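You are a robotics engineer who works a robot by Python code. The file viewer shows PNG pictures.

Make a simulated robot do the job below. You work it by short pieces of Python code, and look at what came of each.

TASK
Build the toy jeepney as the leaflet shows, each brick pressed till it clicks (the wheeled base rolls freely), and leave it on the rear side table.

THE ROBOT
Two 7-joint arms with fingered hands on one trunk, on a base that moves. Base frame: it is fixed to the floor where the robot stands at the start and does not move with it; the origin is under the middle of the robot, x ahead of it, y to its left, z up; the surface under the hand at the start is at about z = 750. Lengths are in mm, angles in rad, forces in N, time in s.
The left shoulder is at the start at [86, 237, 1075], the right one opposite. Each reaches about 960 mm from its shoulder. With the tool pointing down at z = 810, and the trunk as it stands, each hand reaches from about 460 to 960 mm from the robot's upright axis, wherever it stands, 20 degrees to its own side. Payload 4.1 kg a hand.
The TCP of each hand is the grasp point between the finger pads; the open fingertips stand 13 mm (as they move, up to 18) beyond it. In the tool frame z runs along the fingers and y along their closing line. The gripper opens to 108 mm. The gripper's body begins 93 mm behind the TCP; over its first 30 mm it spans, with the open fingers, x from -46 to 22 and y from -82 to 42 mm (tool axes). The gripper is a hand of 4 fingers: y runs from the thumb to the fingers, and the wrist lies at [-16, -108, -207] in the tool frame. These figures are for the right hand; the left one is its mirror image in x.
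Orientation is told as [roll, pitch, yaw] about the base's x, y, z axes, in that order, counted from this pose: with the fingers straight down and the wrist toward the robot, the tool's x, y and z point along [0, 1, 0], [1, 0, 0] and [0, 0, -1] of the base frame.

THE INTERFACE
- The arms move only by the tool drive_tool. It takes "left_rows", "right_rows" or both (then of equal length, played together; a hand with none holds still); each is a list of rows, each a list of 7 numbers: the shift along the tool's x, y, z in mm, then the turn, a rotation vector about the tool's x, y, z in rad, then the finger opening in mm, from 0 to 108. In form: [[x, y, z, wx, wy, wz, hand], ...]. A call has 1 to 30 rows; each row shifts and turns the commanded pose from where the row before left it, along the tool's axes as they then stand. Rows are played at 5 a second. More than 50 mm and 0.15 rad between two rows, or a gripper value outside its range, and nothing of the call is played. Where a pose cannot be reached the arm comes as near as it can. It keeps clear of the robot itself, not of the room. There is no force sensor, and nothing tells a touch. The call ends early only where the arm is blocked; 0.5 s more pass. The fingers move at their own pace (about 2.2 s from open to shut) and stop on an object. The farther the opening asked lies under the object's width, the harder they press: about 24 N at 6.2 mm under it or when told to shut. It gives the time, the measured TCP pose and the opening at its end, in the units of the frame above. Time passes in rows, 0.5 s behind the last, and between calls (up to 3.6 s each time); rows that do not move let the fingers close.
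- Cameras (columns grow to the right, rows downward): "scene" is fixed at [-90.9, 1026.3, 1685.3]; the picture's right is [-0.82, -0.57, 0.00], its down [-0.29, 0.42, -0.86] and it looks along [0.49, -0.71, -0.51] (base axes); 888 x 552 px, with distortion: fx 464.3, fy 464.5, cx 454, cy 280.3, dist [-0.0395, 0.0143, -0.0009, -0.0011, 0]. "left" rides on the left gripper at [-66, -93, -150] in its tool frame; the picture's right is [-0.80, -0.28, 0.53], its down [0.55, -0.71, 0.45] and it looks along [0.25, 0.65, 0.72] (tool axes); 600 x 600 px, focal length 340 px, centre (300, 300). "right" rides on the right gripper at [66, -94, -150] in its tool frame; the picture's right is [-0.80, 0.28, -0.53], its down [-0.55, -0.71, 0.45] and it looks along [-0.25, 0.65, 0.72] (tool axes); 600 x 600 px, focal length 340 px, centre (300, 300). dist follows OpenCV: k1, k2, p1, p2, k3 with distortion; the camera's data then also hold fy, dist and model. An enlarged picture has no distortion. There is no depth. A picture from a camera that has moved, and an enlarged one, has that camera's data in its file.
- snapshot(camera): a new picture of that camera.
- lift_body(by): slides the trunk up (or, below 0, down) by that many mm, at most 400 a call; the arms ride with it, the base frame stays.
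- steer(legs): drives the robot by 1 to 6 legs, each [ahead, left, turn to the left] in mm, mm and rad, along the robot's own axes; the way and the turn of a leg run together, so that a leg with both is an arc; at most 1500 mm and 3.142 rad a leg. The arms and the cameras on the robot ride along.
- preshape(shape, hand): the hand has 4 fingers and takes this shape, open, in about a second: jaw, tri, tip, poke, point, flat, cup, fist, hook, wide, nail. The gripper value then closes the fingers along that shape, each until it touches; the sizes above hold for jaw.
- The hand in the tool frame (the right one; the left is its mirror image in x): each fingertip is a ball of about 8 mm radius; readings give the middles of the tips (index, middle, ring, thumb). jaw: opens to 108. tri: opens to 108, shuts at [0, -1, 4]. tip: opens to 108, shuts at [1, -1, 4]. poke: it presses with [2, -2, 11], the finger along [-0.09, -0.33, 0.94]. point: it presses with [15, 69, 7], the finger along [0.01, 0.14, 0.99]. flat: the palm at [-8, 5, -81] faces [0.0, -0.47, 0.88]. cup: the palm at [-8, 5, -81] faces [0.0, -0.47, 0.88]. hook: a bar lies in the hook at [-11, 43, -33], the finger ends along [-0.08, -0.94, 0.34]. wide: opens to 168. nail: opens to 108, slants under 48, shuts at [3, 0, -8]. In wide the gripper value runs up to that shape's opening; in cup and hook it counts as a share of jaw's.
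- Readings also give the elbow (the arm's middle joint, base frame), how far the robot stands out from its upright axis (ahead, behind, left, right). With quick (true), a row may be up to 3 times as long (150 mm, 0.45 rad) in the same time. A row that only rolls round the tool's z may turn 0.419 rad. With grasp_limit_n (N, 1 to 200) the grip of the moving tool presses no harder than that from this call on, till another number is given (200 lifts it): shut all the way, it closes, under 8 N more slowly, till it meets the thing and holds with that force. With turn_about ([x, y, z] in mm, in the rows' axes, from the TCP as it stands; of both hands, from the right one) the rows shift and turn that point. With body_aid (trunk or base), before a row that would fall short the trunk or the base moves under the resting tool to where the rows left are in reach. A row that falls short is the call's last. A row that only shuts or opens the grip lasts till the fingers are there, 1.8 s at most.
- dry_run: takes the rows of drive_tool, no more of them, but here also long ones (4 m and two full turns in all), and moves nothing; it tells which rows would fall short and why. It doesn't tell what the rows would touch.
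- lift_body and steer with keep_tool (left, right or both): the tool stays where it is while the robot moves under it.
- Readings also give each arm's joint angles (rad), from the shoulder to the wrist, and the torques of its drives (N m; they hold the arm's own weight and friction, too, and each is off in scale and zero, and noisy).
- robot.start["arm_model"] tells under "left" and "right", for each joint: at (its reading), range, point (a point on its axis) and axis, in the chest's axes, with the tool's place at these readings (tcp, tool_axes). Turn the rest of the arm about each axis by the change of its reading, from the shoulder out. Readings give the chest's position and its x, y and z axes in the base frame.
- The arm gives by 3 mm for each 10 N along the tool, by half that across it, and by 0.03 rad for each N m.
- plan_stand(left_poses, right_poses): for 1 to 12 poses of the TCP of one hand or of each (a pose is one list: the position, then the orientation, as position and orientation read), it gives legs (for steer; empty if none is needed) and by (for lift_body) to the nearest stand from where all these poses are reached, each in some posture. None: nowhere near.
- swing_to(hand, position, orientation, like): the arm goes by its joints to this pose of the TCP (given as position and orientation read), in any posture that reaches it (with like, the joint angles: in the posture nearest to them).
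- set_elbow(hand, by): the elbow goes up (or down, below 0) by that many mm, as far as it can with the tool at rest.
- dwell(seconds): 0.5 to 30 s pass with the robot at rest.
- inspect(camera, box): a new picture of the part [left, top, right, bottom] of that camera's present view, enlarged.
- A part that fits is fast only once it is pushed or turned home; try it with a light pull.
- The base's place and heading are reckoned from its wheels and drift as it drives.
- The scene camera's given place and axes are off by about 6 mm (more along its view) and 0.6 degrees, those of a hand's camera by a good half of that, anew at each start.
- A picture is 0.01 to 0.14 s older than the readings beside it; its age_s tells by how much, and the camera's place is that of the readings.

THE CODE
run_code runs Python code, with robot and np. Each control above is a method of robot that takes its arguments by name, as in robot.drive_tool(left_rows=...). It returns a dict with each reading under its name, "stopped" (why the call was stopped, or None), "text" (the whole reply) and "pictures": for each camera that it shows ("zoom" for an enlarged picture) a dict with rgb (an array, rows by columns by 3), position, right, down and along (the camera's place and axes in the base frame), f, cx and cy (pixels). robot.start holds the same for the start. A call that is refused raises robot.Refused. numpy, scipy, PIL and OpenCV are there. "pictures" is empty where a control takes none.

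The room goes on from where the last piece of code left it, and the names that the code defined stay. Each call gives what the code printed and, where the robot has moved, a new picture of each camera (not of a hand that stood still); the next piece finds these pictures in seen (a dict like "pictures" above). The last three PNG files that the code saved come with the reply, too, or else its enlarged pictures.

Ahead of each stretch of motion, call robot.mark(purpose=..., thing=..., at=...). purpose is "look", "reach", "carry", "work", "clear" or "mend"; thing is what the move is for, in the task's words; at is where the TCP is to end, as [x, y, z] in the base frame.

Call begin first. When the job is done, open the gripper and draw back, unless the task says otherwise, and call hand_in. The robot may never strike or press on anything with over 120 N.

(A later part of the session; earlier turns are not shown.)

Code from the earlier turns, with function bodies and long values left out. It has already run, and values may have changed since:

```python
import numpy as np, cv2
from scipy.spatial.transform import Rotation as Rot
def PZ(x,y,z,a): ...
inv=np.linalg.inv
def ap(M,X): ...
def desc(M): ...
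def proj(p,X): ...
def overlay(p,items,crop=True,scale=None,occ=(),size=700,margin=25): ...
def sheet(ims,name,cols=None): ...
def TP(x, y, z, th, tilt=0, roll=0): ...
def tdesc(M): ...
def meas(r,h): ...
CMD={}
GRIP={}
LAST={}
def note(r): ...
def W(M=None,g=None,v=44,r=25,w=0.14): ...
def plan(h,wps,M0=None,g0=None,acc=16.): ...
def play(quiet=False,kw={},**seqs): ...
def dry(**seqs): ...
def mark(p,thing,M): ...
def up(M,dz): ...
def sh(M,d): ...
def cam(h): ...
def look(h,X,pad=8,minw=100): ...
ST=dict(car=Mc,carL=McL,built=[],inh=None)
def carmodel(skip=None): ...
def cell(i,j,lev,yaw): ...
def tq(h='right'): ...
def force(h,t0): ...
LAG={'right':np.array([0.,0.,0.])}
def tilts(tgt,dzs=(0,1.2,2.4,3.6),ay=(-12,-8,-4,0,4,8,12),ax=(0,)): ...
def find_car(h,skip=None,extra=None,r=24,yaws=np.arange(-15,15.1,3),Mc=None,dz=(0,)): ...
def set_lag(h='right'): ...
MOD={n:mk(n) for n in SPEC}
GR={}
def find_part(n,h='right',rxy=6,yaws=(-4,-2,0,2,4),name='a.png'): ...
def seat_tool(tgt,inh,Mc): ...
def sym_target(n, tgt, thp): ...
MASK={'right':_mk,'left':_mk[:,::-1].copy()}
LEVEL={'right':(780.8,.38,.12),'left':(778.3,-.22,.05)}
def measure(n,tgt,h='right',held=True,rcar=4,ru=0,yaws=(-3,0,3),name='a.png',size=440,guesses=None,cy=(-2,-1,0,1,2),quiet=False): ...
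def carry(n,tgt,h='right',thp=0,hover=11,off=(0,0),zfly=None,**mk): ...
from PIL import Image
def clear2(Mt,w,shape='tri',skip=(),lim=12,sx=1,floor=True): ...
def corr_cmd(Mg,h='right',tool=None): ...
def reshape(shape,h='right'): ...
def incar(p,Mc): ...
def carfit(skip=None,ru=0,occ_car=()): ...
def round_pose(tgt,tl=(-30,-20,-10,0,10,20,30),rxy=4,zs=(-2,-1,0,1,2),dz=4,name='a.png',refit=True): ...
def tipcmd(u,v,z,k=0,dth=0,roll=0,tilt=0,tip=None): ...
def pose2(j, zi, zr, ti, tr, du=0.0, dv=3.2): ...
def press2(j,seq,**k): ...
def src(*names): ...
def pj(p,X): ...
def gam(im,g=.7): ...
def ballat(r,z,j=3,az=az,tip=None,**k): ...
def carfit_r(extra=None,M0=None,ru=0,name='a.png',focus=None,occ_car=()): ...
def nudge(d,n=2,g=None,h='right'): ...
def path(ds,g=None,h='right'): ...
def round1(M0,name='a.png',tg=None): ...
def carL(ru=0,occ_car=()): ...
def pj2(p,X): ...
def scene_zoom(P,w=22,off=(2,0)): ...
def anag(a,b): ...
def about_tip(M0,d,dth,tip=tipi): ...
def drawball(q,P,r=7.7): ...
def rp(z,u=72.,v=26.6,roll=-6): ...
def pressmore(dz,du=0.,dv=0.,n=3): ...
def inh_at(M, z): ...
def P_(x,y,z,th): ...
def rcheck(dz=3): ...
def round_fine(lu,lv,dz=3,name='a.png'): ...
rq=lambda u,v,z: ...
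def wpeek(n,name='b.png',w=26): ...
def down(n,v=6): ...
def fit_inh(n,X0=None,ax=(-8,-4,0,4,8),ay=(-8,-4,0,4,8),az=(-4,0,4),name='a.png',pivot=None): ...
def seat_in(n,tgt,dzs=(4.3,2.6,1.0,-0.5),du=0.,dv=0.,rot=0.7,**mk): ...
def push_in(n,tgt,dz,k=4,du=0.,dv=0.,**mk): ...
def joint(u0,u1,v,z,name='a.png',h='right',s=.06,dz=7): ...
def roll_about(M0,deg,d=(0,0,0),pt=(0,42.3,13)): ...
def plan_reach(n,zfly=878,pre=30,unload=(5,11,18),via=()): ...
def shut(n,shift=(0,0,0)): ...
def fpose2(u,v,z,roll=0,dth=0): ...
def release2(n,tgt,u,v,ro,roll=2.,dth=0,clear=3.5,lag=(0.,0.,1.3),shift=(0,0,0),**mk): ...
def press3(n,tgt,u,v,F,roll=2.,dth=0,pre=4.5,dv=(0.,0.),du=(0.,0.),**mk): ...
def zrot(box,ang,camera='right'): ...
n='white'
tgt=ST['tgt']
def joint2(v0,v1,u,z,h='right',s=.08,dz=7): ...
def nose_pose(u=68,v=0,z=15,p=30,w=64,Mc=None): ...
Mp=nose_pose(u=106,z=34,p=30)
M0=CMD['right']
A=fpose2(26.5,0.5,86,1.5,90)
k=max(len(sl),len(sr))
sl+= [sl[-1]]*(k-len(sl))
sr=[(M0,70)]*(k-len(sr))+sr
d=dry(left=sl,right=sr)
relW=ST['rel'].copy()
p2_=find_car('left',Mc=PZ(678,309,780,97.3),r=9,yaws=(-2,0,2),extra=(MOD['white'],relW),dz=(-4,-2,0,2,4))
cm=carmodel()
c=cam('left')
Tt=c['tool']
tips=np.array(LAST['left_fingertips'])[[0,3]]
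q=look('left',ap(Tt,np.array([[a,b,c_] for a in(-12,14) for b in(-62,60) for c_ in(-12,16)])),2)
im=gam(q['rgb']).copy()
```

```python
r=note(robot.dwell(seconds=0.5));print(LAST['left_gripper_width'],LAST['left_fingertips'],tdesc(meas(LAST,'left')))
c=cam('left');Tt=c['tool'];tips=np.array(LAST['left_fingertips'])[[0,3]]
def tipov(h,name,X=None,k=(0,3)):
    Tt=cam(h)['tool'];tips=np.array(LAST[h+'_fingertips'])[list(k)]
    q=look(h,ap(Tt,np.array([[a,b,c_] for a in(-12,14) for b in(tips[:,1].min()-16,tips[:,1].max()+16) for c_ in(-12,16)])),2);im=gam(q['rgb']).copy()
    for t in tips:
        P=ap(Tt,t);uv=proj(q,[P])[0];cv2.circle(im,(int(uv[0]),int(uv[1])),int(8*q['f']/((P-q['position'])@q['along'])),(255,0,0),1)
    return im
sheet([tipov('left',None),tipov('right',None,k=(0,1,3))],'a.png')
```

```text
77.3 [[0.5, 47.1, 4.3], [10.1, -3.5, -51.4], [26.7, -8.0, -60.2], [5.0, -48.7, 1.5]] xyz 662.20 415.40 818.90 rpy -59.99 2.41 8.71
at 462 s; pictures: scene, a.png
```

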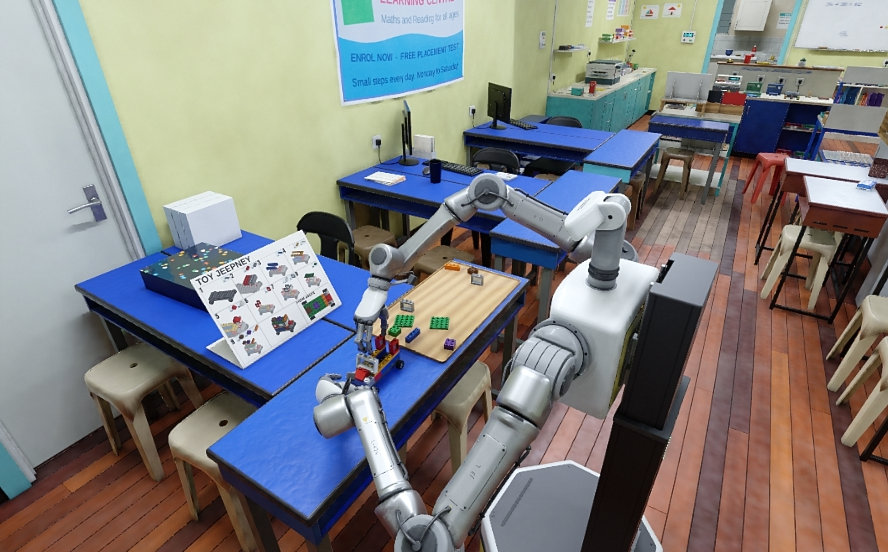

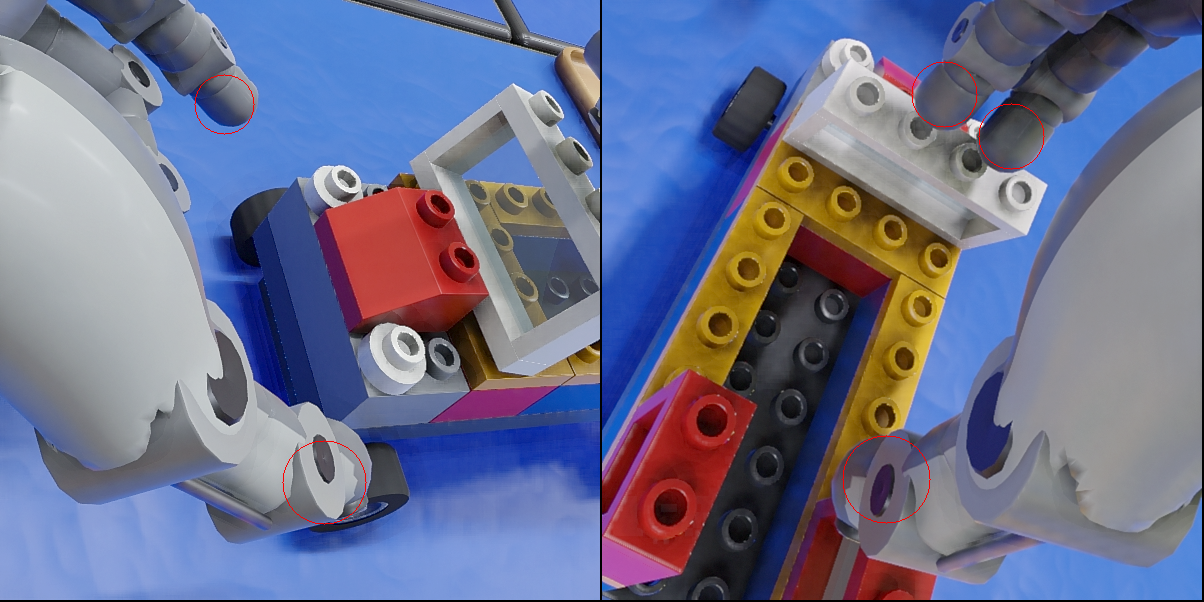

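```python
Mn=nose_pose(u=66,z=15.8,p=30);Mnc=corr_cmd(Mn,'left');mark('mend','wheeled base',Mnc)
play(left=plan('left',[W(sh(Mnc,ST['carL'][:3,:3]@np.array([14,0,6.])),80,v=14,r=4),W(Mnc,80,v=6)]))
p2_=find_car('left',r=4,yaws=(-1,0,1),extra=(MOD['white'],relW),dz=(-2,0,2))
print(np.round(ap(inv(ST['carL'])@cam('left')['tool'],LAST['left_fingertips']),1).tolist())
Image.fromarray(np.hstack([tipov('left',None),gam(look('right',ap(ST['car'],np.array([[a,b,c] for a in(45,95) for b in(-58,58) for c in(0,30)])),2)['rgb'])])).save('a.png')
```

```text
t464.0 left 5 rows: xyz 673.20 373.20 800.90 rpy -59.99 2.41 8.71 | lag [-3.3 -0.3  2. ] [ 0.04 -0.31 -0.01] grip 78.0
left [np.float64(0.62), np.float64(0.62), np.float64(0.62)] xyz 682.17 309.95 779.52 rpy -0.81 -0.06 97.22 inl 0.69 n 2289 med 0.19
[[64.3, -47.4, 14.9], [116.2, 3.3, 37.2], [132.0, 8.7, 27.5], [66.7, 48.5, 17.7]]
at 464 s; pictures: scene, left, a.png
```

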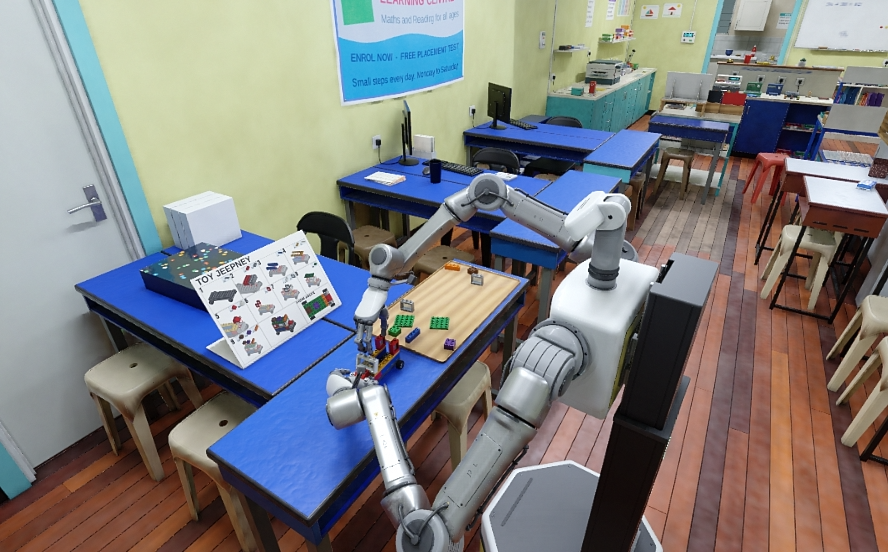

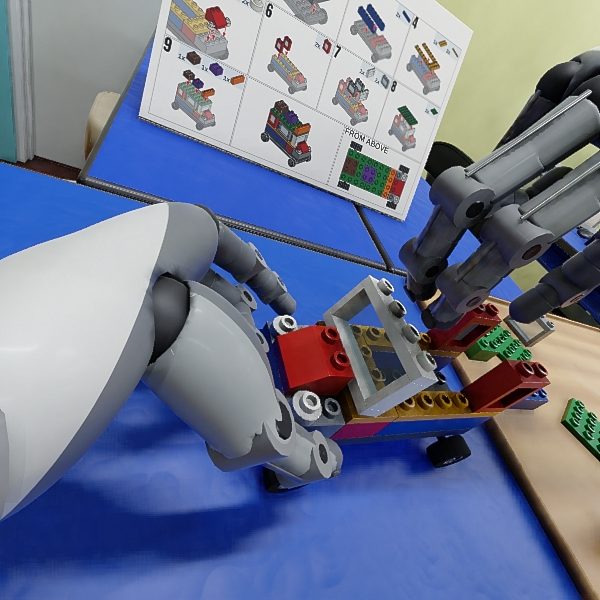

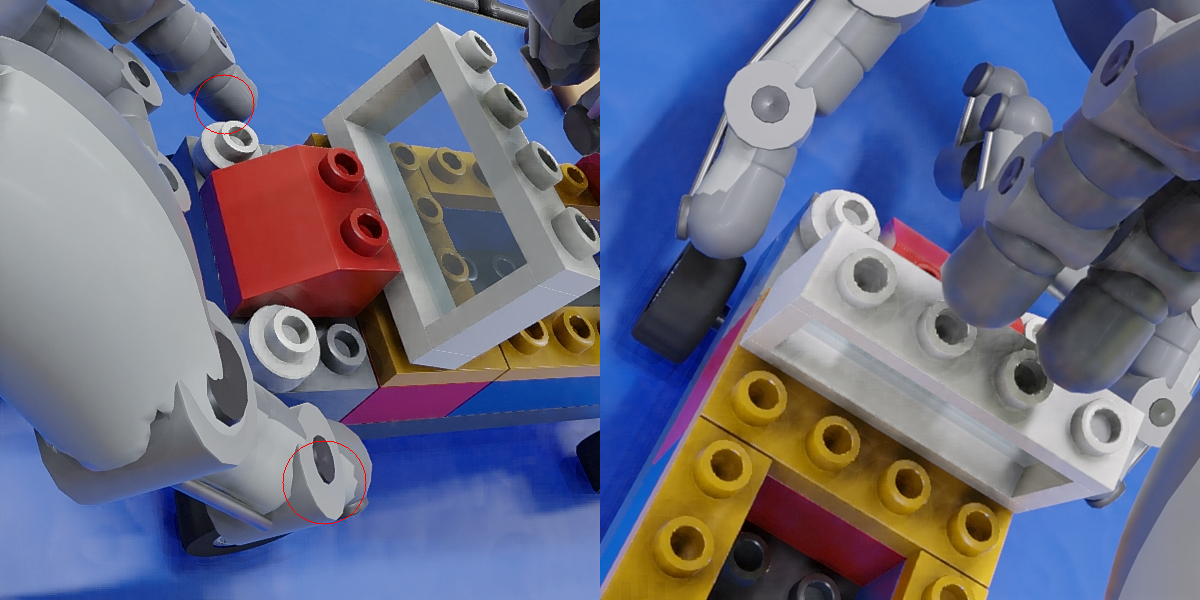

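```python
M0=CMD['left'];Mc=ST['carL'];P0=ap(Mc,(66,0,16))
Rr=Rot.from_rotvec(Mc[:3,0]*np.radians(-1.5)).as_matrix()
M1=M0.copy();M1[:3,:3]=Rr@M0[:3,:3];M1[:3,3]=P0+Rr@(M0[:3,3]-P0)+(0,0,-2.0)-Mc[:3,1]*0.5
print(np.round(ap(inv(Mc)@cam('left')['tool']@inv(M0)@M1,LAST['left_fingertips']),1)[[0,3]].tolist())
mark('mend','wheeled base',M1)
play(left=[(M1,74),(M1,66),(M1,58),(M1,56),(M1,56)],kw=dict(grasp_limit_n=15));print(LAST['left_fingertips'])
gs=tilts(tgt,(0,1,2,3),np.arange(-16,9,2),(-3,0,3))
rel=measure(n,tgt,held=False,guesses=gs,size=560);set_lag()
print(np.round(ap(inv(ST['carL'])@cam('left')['tool'],LAST['left_fingertips']),1)[[0,3]].tolist(),desc(ST['carL']))
```

```text
[[64.3, -47.9, 14.3], [66.7, 48.0, 14.5]]
t467.0 left 5 rows: xyz 673.90 374.00 799.80 rpy -60.16 1.43 8.94 | lag [-3.   0.5  2.8] [-0.17  0.19  0.23] grip 59.7
[[-0.4, 35.5, 4.0], [10.3, -2.4, -63.2], [27.0, -5.3, -70.8], [3.7, -37.6, 2.2]]
 r: du 0.44 dv -0.16 dz 2.46 | rot -0.24 -15.47 0.11 [0.94 n 300; car 0.89 n 399]
 l: du -0.36 dv -0.36 dz 2.19 | rot -0.23 -14.78 0.26 [0.94 n 287; car 0.81 n 261]
=> du 0.27 dv -0.07 dz 2.57 | rot -0.14 -15.33 0.16  (sd [0.09 0.08 0.09])  car 679.8 308.1 781.8 yaw 95.9
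   tips [[29.7, 13.6, 85.9], [30.0, -5.8, 86.6], [-54.7, -4.7, 86.9]]
[[65.8, -32.8, 14.4], [65.2, 40.4, 14.6]] xyz 682.89 309.55 780.66 rpy -0.83 -0.35 95.68
at 467 s; pictures: scene, left, a.png
```

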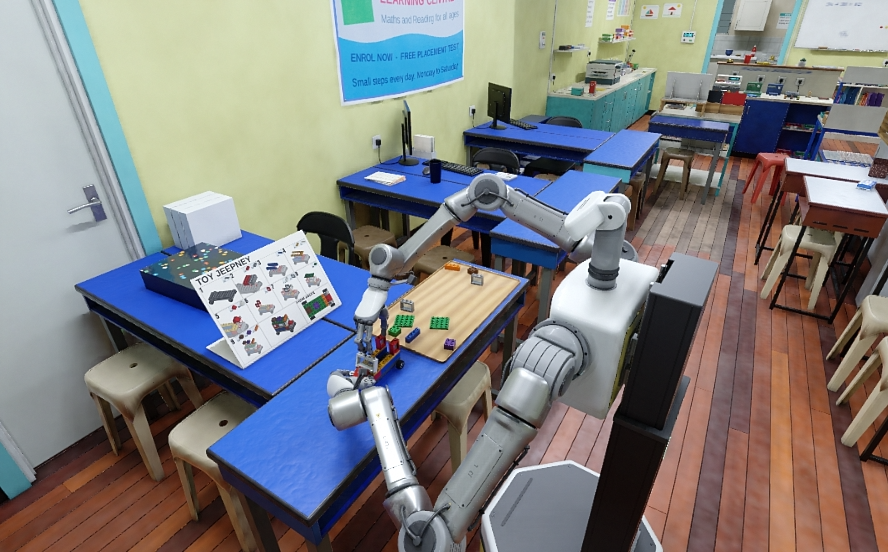

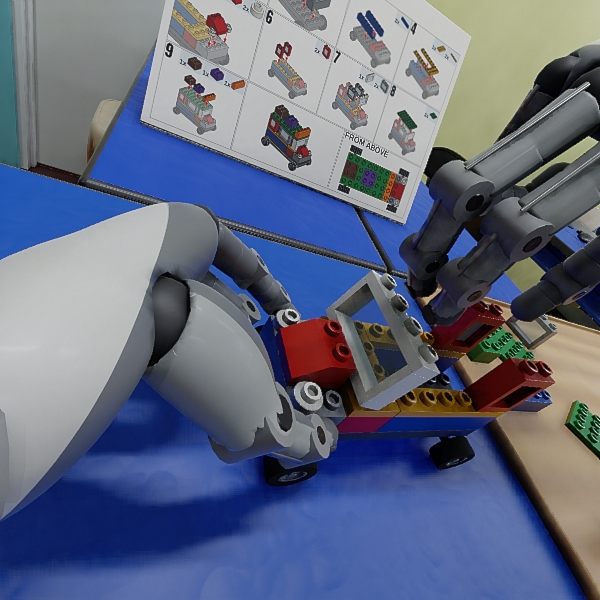

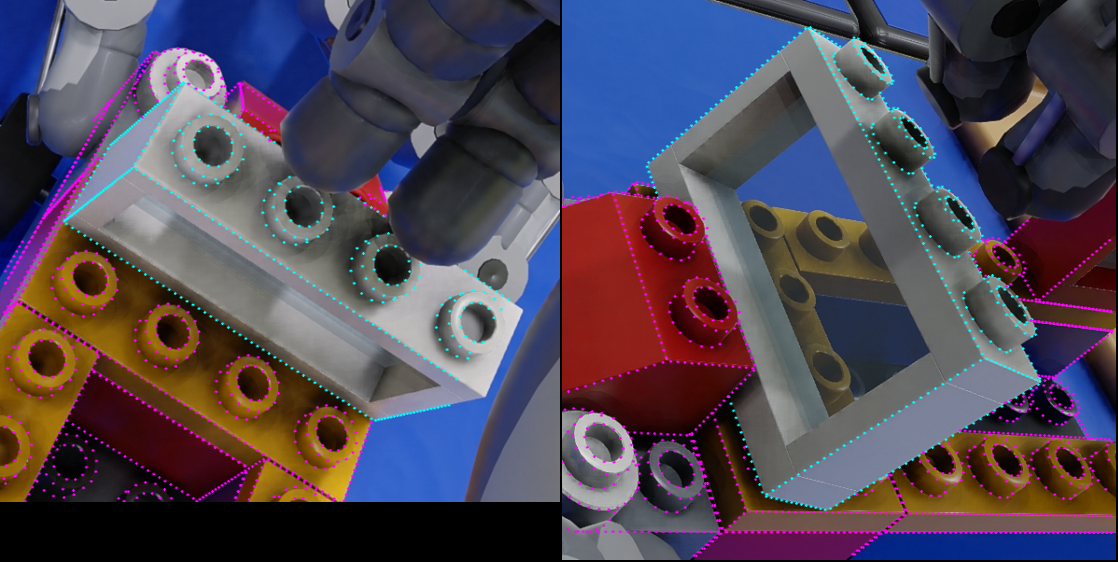

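```python
print(LAG);ST['t0']=tq().copy()
S=[(fpose2(u,0.6,z,1.5,90),70) for u,z in[(27.8,83),(27.8,79.5),(28.2,77),(30,76.5),(32.2,76.3),(34.3,76),(36.2,75.2),(37.6,73.8)]]
mark('mend','white window',S[-1][0]);play(right=S);print(force('right',ST['t0']))
gs=tilts(tgt,(0,1,2,3),np.arange(-16,9,2),(-3,0,3))
rel=measure(n,tgt,held=False,guesses=gs,size=560)
```

```text
{'right': array([-1.67066767,  0.26955245,  2.32832854])}
t469.1 right 8 rows: xyz 681.60 303.10 862.50 rpy 1.55 -0.52 96.31 | lag [0.2 0.  5. ] [0.51 0.1  0.39] grip 68.8
[-0.1  1.1  6.2]
 r: du 0.23 dv -0.07 dz 1.16 | rot 1.45 -0.98 -0.08 [0.94 n 267; car 0.87 n 385]
 l: du -0.23 dv -0.16 dz 0.85 | rot 1.51 -0.89 0.09 [0.93 n 265; car 0.81 n 259]
=> du 0.12 dv 0.03 dz 1.19 | rot 1.52 -0.92 0.00  (sd [0.1  0.08 0.1 ])  car 681.9 310.2 782.4 yaw 96.0
   tips [[38.6, 8.4, 78.7], [38.0, -9.8, 78.7], [-47.4, -5.6, 78.2]]
at 469 s; pictures: scene, right, a.png
```

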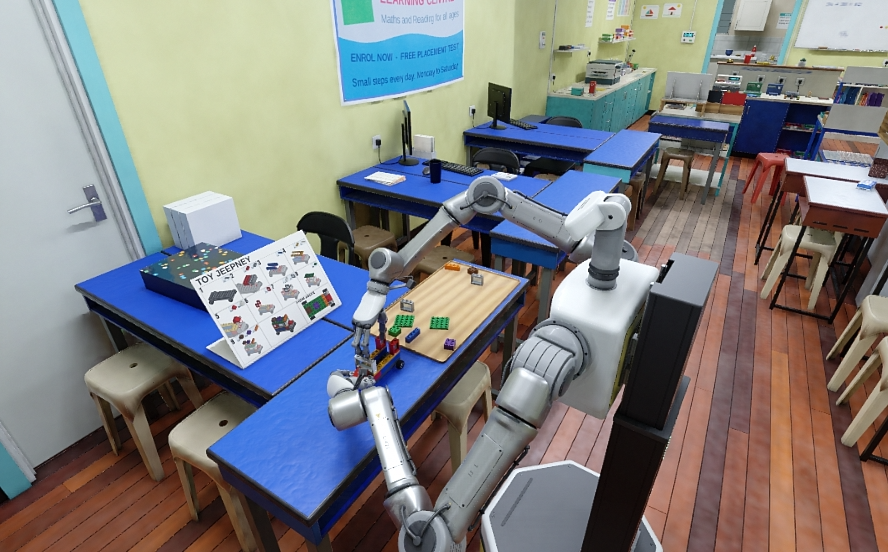

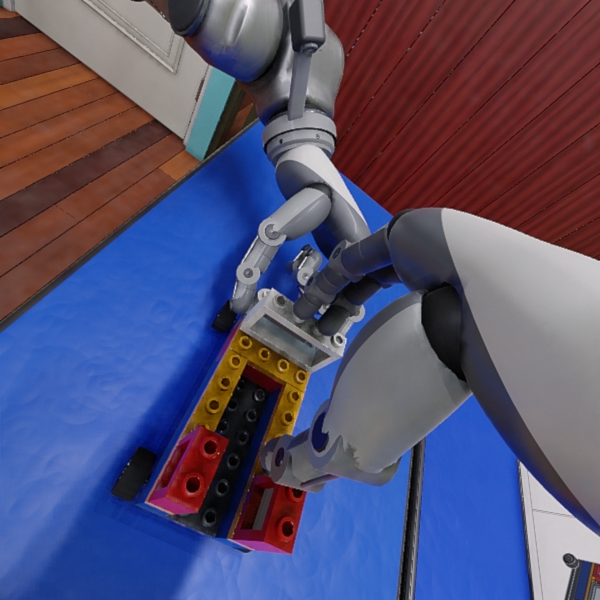

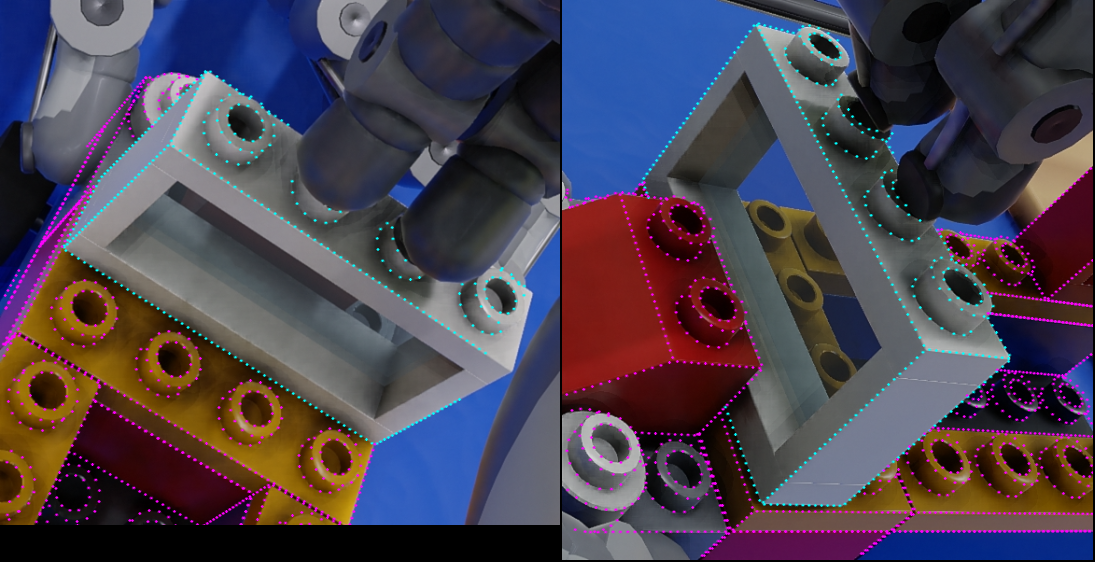

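```python
S=[(fpose2(u,v,z,r_,90),70) for u,v,z,r_ in[(37.8,0.9,71,0.7),(37.8,1.1,68.3,0),(37.8,1.2,66,0),(37.8,1.2,64,0)]]
mark('work','white window',S[-1][0]);play(right=S);print(force('right',ST['t0']))
rel=measure(n,tgt,held=False,guesses=[tgt]+tilts(tgt,(0,.7,1.4),(-3,0,3),(-1.5,0,1.5)),size=560)
Image.fromarray(np.vstack([joint2(-38,38,32.2,25.6),joint2(-38,38,47.8,25.6,'left')])).save('b.png')
```

```text
t470.4 right 4 rows: xyz 681.90 306.30 862.10 rpy -0.23 -1.43 96.49 | lag [-0.9  1.  13.8] [ 1.45 -0.07  0.51] grip 68.2
[-5.5  1.2 22.1]
 r: du 0.25 dv -0.09 dz -0.02 | rot 0.44 0.04 -0.11 [0.96 n 287; car 0.90 n 450]
 l: du 0.02 dv -0.07 dz 0.03 | rot 0.19 0.08 0.11 [0.96 n 258; car 0.83 n 262]
=> du 0.13 dv -0.02 dz 0.10 | rot 0.35 0.04 -0.01  (sd [0.1  0.08 0.1 ])  car 680.5 310.3 780.1 yaw 95.9
   tips [[40.6, 7.2, 77.7], [40.1, -10.2, 78.8], [-45.3, -6.9, 75.9]]
at 471 s; pictures: scene, right, a.png, b.png
```

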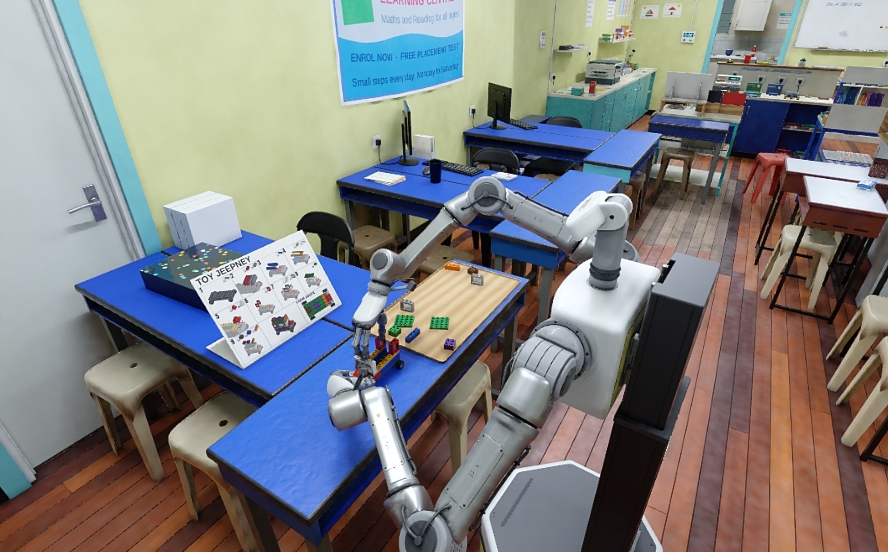

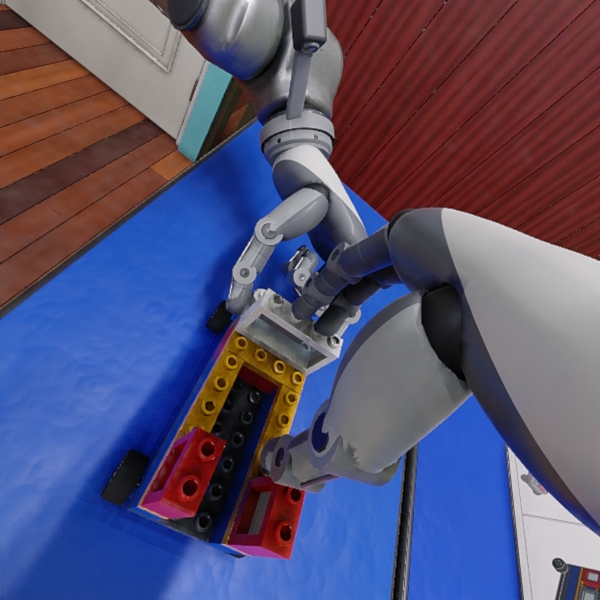

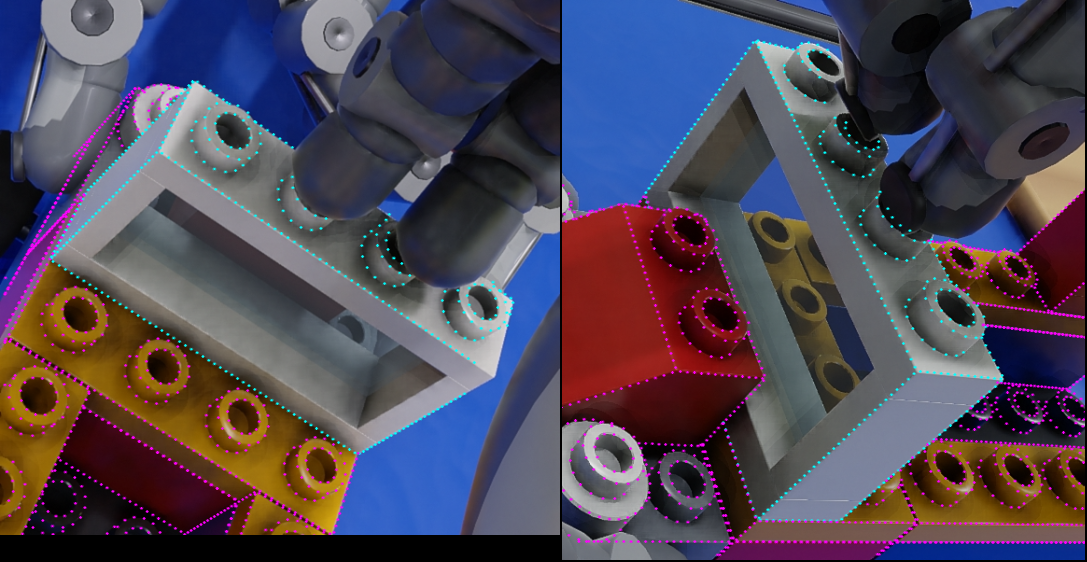

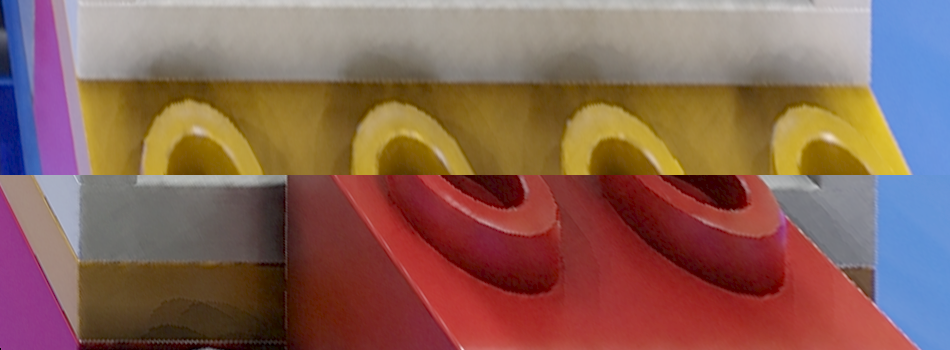

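```python
a_,b_=joint(20,56,31.8,25.6,h='left',s=.04,dz=8);a2,b2=joint(20,56,31.8,25.6,h='right',s=.04,dz=8)
Image.fromarray(np.vstack([a_,a2])).save('a.png');Image.fromarray(b_).save('b.png')
```

```text
at 471 s; pictures: a.png, b.png
```

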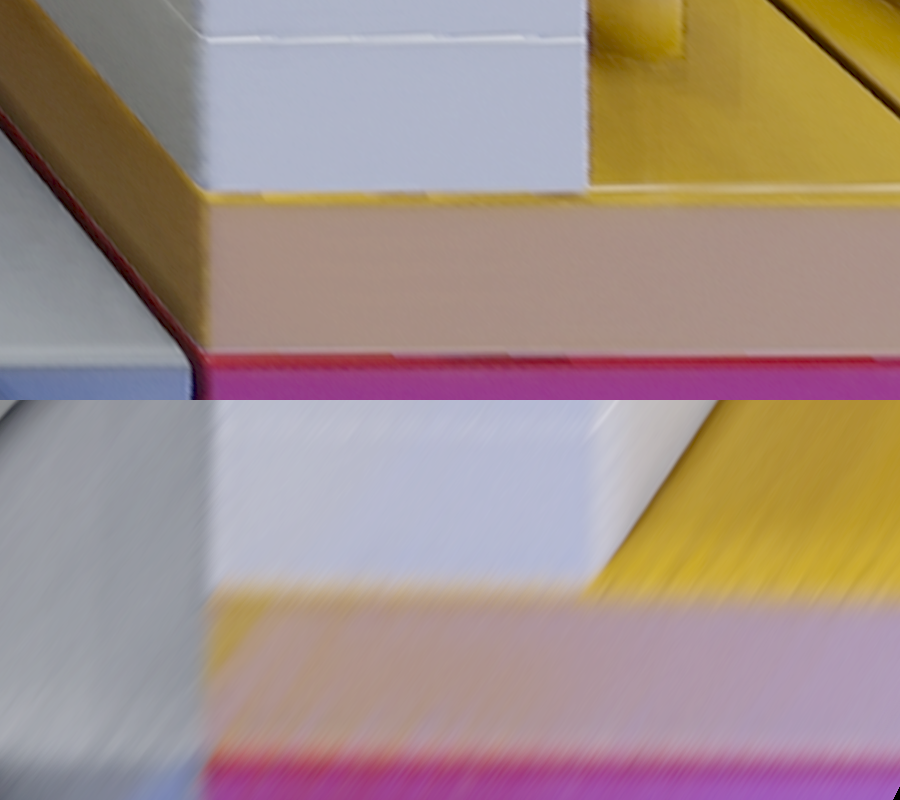

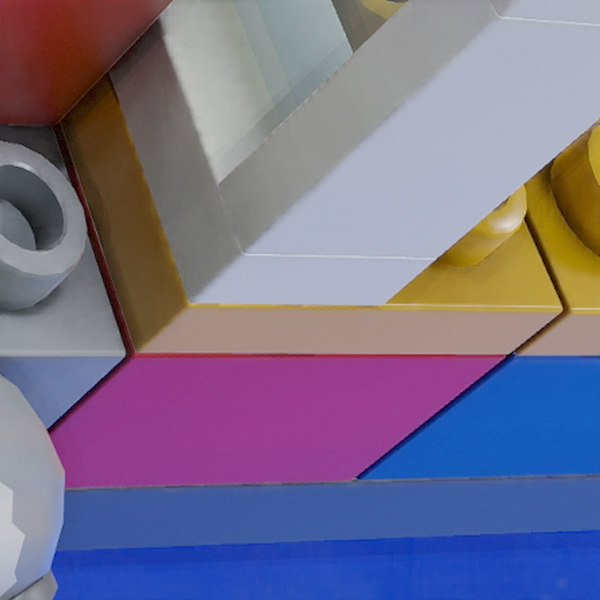

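```python
ST['built'].append(('white',tgt.copy()))
n='gwB';GR[n]=dict(name='grey window',th=102,z=38.4,w=15.6,open=27,sq=6,shape='tri',off=(0.5,0.3))
s,Mg=plan_reach(n,zfly=888,unload=(6,14,22),via=[W(TP(760,130,884,99),45,r=40)])
print(tdesc(Mg),len(s),clear2(Mg,27,'tri',(n,),14,floor=False));d=dry(right=s+plan('right',[W(Mg,27,v=12)],M0=s[-1][0],g0=27));assert d.startswith('every'),d
mark('reach','grey window',Mg);play(right=s);print(LAST['right_joint angles'])
q_=find_part(n,rxy=8,name='b.png')
assert q_>0.8
M=down(n)
```

```text
xyz 824.22 -11.32 791.57 rpy 0.00 0.00 101.60 15 {}
t474.1 right 15 rows: xyz 826.60 -12.10 822.30 rpy 0.00 0.06 101.59 | lag [ 2.4 -0.8  0.7] [-0.06 -0.01 -0.02] grip 27.1
[1.621, 0.627, -2.175, 0.782, -0.084, 1.197, 1.304]
gwB xyz 825.88 -8.45 752.11 rpy -0.01 -0.11 11.81 inl 0.95 n 228 med 0.05 moved [ 1.1  3.1 -1.1]
[]
t475.5 right 4 rows: xyz 824.30 -10.20 790.60 rpy 0.17 0.17 102.10 | lag [ 1.1 -0.8  1.3] [-0.3   0.14  0.32] grip 27.7
[ 0.8 -0.5  0. ]
in tool xyz -0.62 -0.22 38.23 rpy 179.99 0.05 -179.83 inl 0.92 n 206 med 0.06 | z 752.0 tips [[9.1, 21.5, 3.9], [-9.6, 21.1, 4.9], [-27.0, -7.4, -60.2], [-1.0, -21.2, 2.4]]
   tips in part frame [[-11.6, 18.9, 34.7], [7.1, 18.5, 33.6], [-1.5, -23.8, 36.3]] tool [[9.1, 21.5, 3.9], [-9.6, 21.1, 4.9], [-1.0, -21.2, 2.4]]
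at 476 s; pictures: scene, right, b.png, a.png
```

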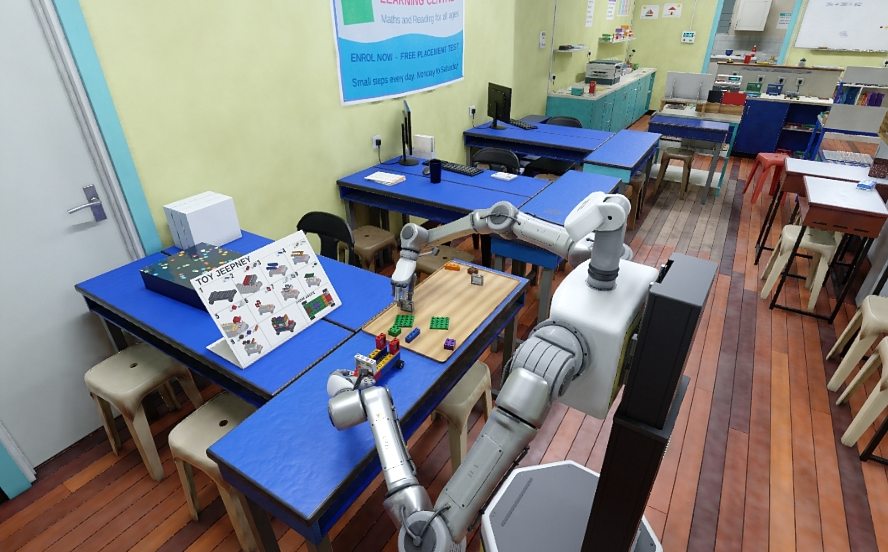

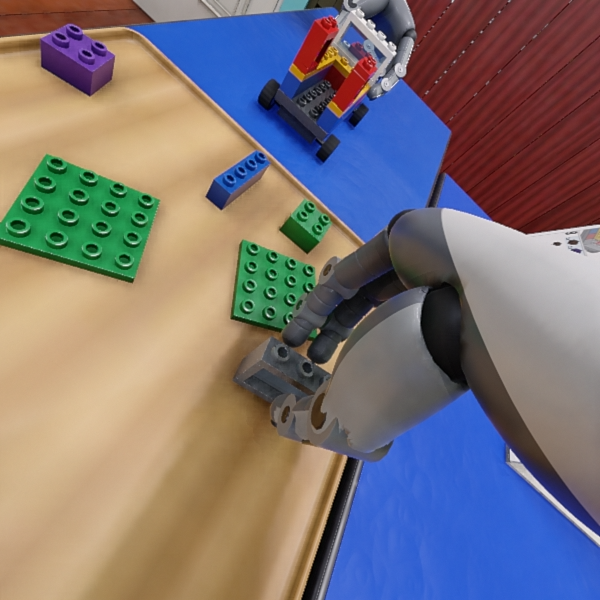

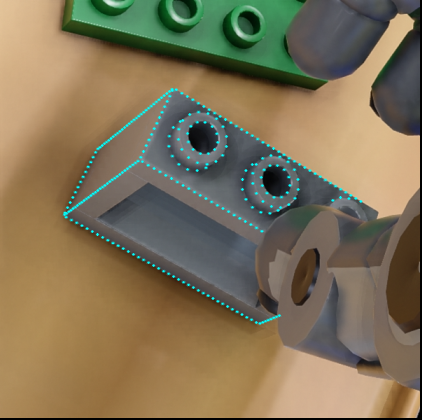

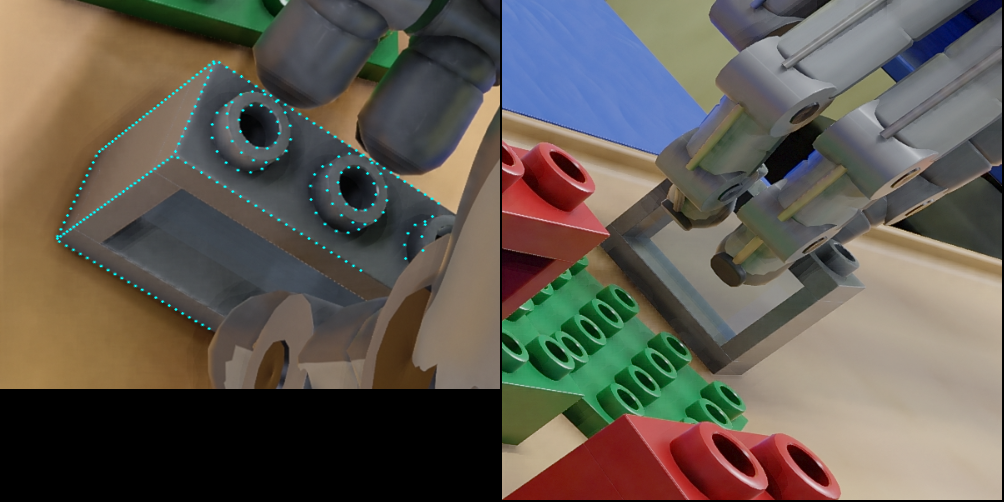

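```python
P=shut(n,(0,0,-0.3))
X=ST['inh'];assert abs(X[2,3]-38.5)<2.5 and X[2,2]<-0.99
ST['car']=ST['Mc']=PZ(680.2,310.2,781.2,95.9)
rel=carry(n,cell(4,0,4,0),thp=0,hover=10,off=(0,0),size=560);tgt=ST['tgt']
```

```text
t477.4 right 5 rows: xyz 824.70 -9.10 791.60 rpy 0.06 0.17 102.10 | lag [1.5 0.3 2. ] [-0.28  0.03  0.32] grip 16.6
in tool xyz -0.85 -1.37 38.31 rpy 175.82 0.60 -177.88 inl 0.96 n 189 med 0.05
   tips in part [[-10.0, 13.5, 35.3], [8.8, 13.0, 36.2], [-1.5, -12.7, 36.3]]
right hand would fall short: row 15 (row 15: the arm would meet the robot's body; short by 10.0 mm and 0.052 rad; another posture of the arm reaches the last pose; with body_aid the robot looks for a place from which the rows are in reach)
right fingertips at the last pose, as now bent (base frame): [[716.0, 316.0, 854.0], [718.0, 297.0, 855.0], [696.0, 276.0, 926.0], [692.0, 304.0, 855.0]]
Traceback (most recent call last):
  File "code272", line 4, in <module>
    rel=carry(n,cell(4,0,4,0),thp=0,hover=10,off=(0,0),size=560);tgt=ST['tgt']
  File "code53", line 12, in carry
    if not d.startswith('every'): print(d);raise RuntimeError('reach')
                                           ^^^^^^^^^^^^^^^^^^^^^^^^^^^
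RuntimeError: reach
at 477 s; pictures: scene, right, b.png
```

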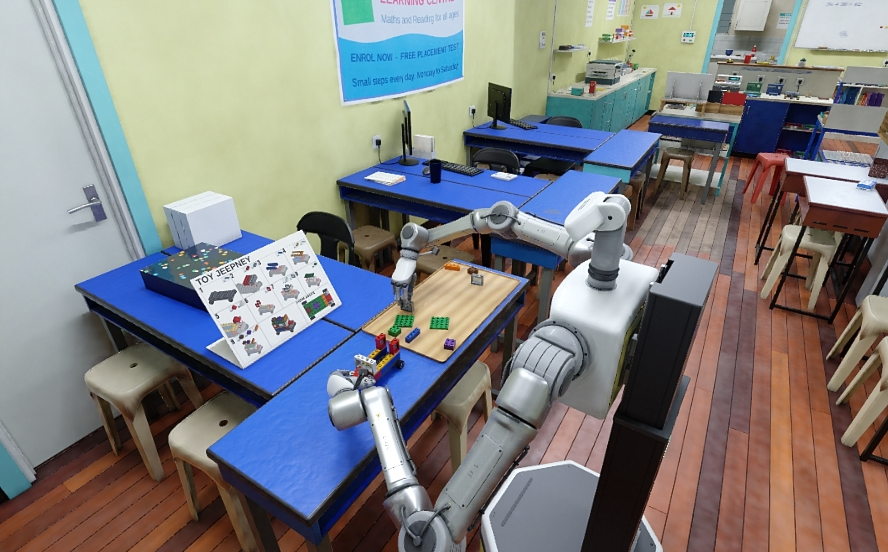

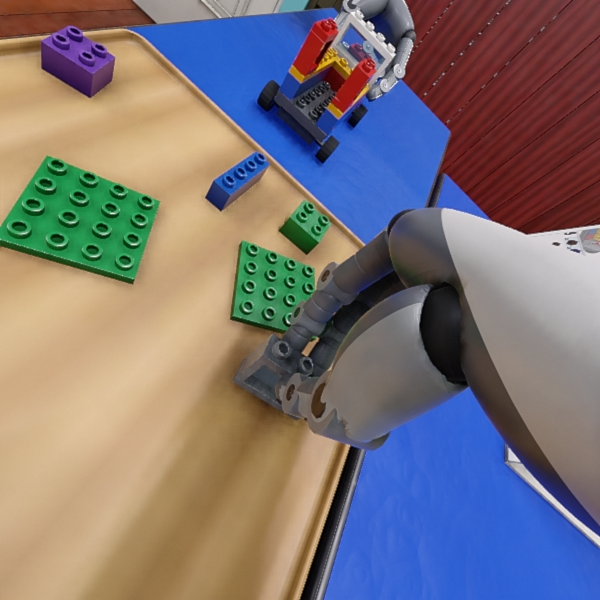

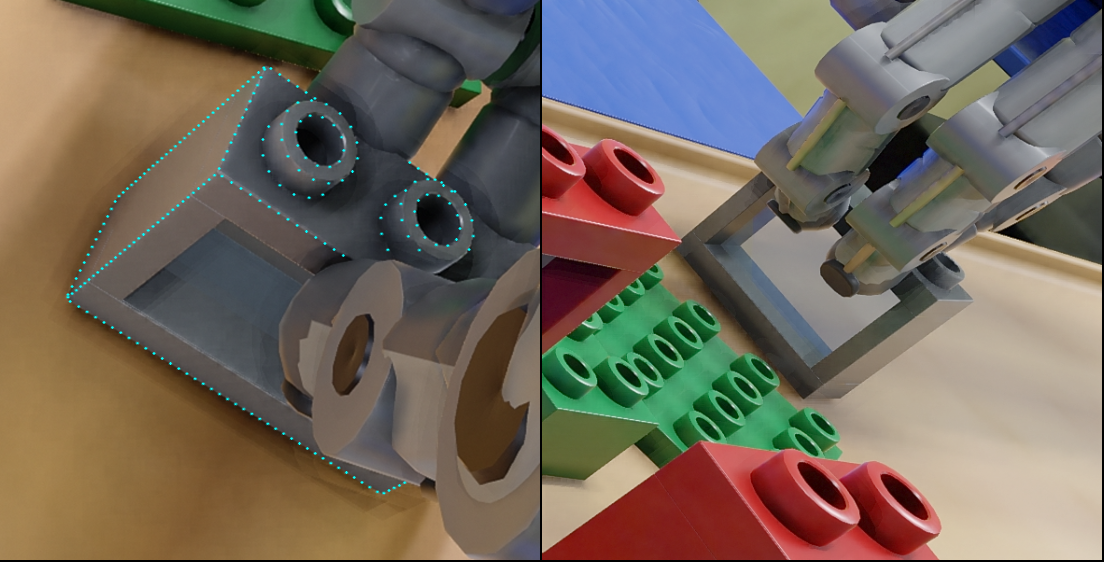

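```python
tgt=sym_target(n,cell(4,0,4,0),0);ST['tgt']=tgt;Mh=seat_tool(up(tgt,10),ST['inh'],ST['car']);print(tdesc(Mh));M0=CMD['right']
def tryp(name,w):
    s=plan('right',w);d=dry(right=s);print(name,len(s),d.split('\n')[0][:260]);return s
Rc=ST['car'][:3,:3]
s=tryp('high',[W(up(M0,902-M0[2,3]),r=14,v=26),W(up(Mh,902-Mh[2,3]),r=12),W(Mh,v=12)]);print([tdesc(m_) for m_,g_ in s[12:17]])
s=tryp('far side low',[W(up(M0,70),r=20,v=26),W(sh(Mh,Rc@np.array([-10,-45,6.])),r=14),W(Mh,v=12)])
s=tryp('turn early',[W(up(M0,70),r=20,v=26),W(TP(800,120,866,8),r=30),W(sh(Mh,Rc@np.array([-10,-45,6.])),r=14),W(Mh,v=12)])
print(LAST['right_elbow'],LAST['chest position'])
```

```text
xyz 703.39 305.06 855.11 rpy 0.44 -4.20 8.02
high 21 right hand would fall short: row 15 (row 15: the arm would meet the robot's body; short by 12.0 mm and 0.052 rad; another posture of the arm reaches the last pose; with body_aid the robot looks for a place from which the rows are in reach)
['xyz 740.09 208.77 902.00 rpy -0.44 -3.11 36.77', 'xyz 730.02 235.18 902.00 rpy -0.26 -3.45 28.89', 'xyz 719.96 261.60 902.00 rpy -0.02 -3.76 21.00', 'xyz 711.02 285.05 902.00 rpy 0.22 -4.01 14.00', 'xyz 704.83 301.29 899.88 rpy 0.40 -4.17 9.15']
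far side low 19 right hand would fall short: row 14 (row 14: the arm would meet the robot's body; short by 23.0 mm and 0.122 rad; another posture of the arm reaches the last pose; with body_aid the robot looks for a place from which the rows are in reach)
turn early 23 right hand would fall short: row 13, 14, 15 (row 13: joint 3, 7 at its end (1 is at the shoulder); short by 7.0 mm and 0.087 rad; another posture of the arm reaches the last pose; with body_aid the robot looks for a place from which the rows are in reach)
[551.1, -206.8, 1097.2] [89.0, 111.5, 1066.8]
at 477 s; pictures: scene
```

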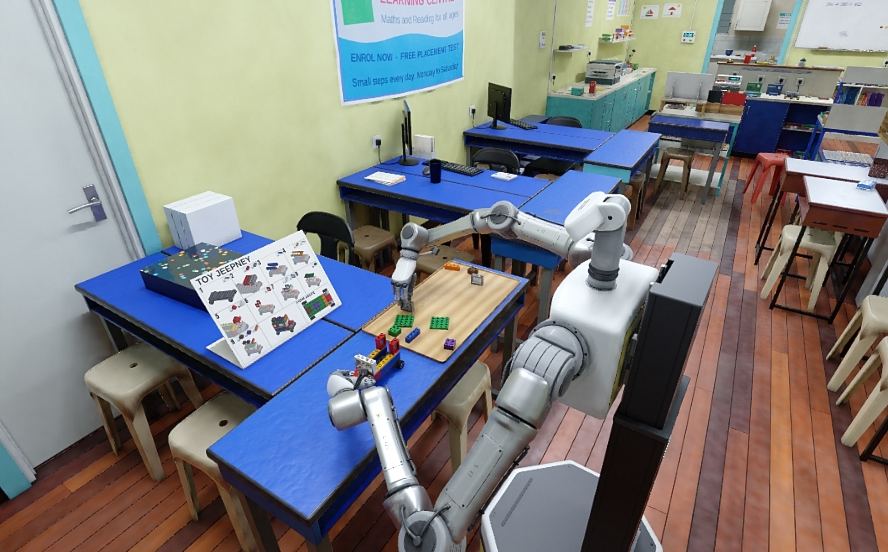

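```python
am=robot.start['arm_model']['right'];print([np.round(j['range'],2).tolist() for j in (am['joints'] if 'joints' in am else [])] or am.keys())
for nm,wp in dict(a=[(760,100,890,60)],b=[(720,100,890,40)],c=[(700,120,890,20)],d=[(740,200,900,80)],e=[(715,270,902,70)],f=[(705,300,902,60)],g=[(680,60,880,10)],h=[(730,230,902,50)]).items():
    w=[W(up(M0,70),r=20,v=26)]+[W(TP(x,y,z,t,0,0),r=25) for x,y,z,t in wp]+[W(up(Mh,902-Mh[2,3]),r=12),W(Mh,v=12)]
    tryp(nm,w)
```

```text
dict_keys(['at', 'range', 'point', 'axis', 'slides', 'tcp', 'tool_axes'])
a 19 right hand would fall short: row 13 (row 13: the arm would meet the robot's body; short by 7.0 mm and 0.035 rad; another posture of the arm reaches the last pose; with body_aid the robot looks for a place from which the rows are in reach)
b 20 right hand would fall short: row 15 (row 15: the arm would meet the robot's body; short by 32.0 mm and 0.087 rad; another posture of the arm reaches the last pose; with body_aid the robot looks for a place from which the rows are in reach)
c 22 every row is in reach
d 22 right hand would fall short: row 15 (row 15: the arm would meet the robot's body; short by 3.0 mm and 0.035 rad; another posture of the arm reaches the last pose; with body_aid the robot looks for a place from which the rows are in reach)
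e 22 right hand would fall short: row 15 (row 15: the arm would meet the robot's body; short by 4.0 mm and 0.087 rad; another posture of the arm reaches the last pose; with body_aid the robot looks for a place from which the rows are in reach)
f 21 right hand would fall short: row 14 (row 14: the arm would meet the robot's body; short by 1.0 mm and 0.122 rad; another posture of the arm reaches the last pose; with body_aid the robot looks for a place from which the rows are in reach)
g 24 every row is in reach
h 19 right hand would fall short: row 13 (row 13: the arm would meet the robot's body; short by 15.0 mm and 0.14 rad; another posture of the arm reaches the last pose; with body_aid the robot looks for a place from which the rows are in reach)
at 477 s; pictures: scene
```

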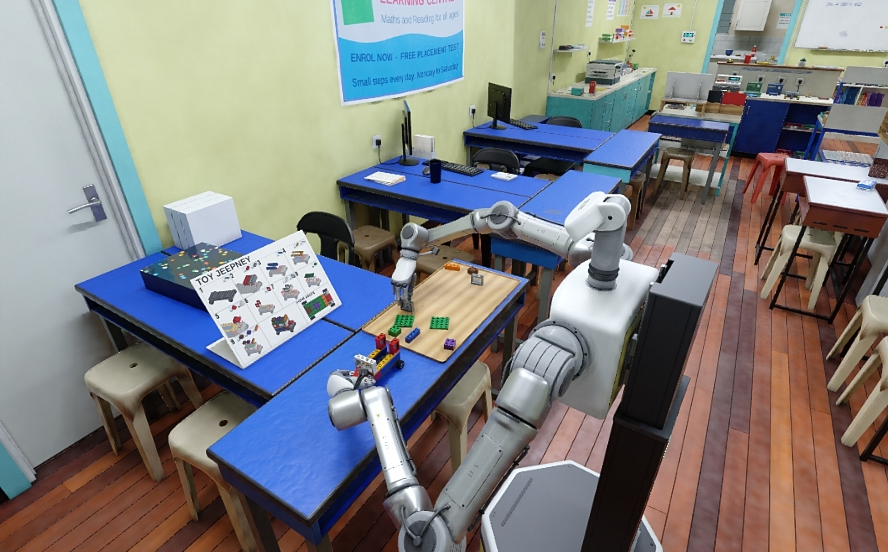

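```python
s=tryp('c',[W(up(M0,70),r=20,v=26),W(TP(700,120,892,20),r=25),W(up(Mh,902-Mh[2,3]),r=12),W(Mh,v=12)])
assert dry(right=s).startswith('every')
mark('carry','grey window',Mh);play(right=s);print(LAST['right_joint angles'])
rel=measure(n,tgt,size=560);set_lag()
```

```text
c 22 every row is in reach
t482.3 right 22 rows: xyz 702.50 305.60 857.70 rpy 0.52 -4.18 8.37 | lag [-0.9  0.5  2.6] [0.07 0.03 0.35] grip 16.1
[2.135, 0.195, -2.077, 1.728, 1.115, -0.836, 2.142]
 r: du 3.08 dv -1.07 dz 11.59 | rot -0.52 -0.27 1.14 [0.99 n 187; car 0.82 n 442]
 l: du 2.70 dv -1.00 dz 11.95 | rot -0.44 -0.23 1.49 [0.94 n 148; car 0.86 n 436]
=> du 3.21 dv -0.73 dz 12.20 | rot -0.63 -0.24 1.39  (sd [0.13 0.14 0.16])  car 680.0 308.9 781.2 yaw 95.7
   in hand xyz -0.08 -1.52 37.31 rpy 176.66 0.27 -178.59
at 482 s; pictures: scene, right, a.png
```

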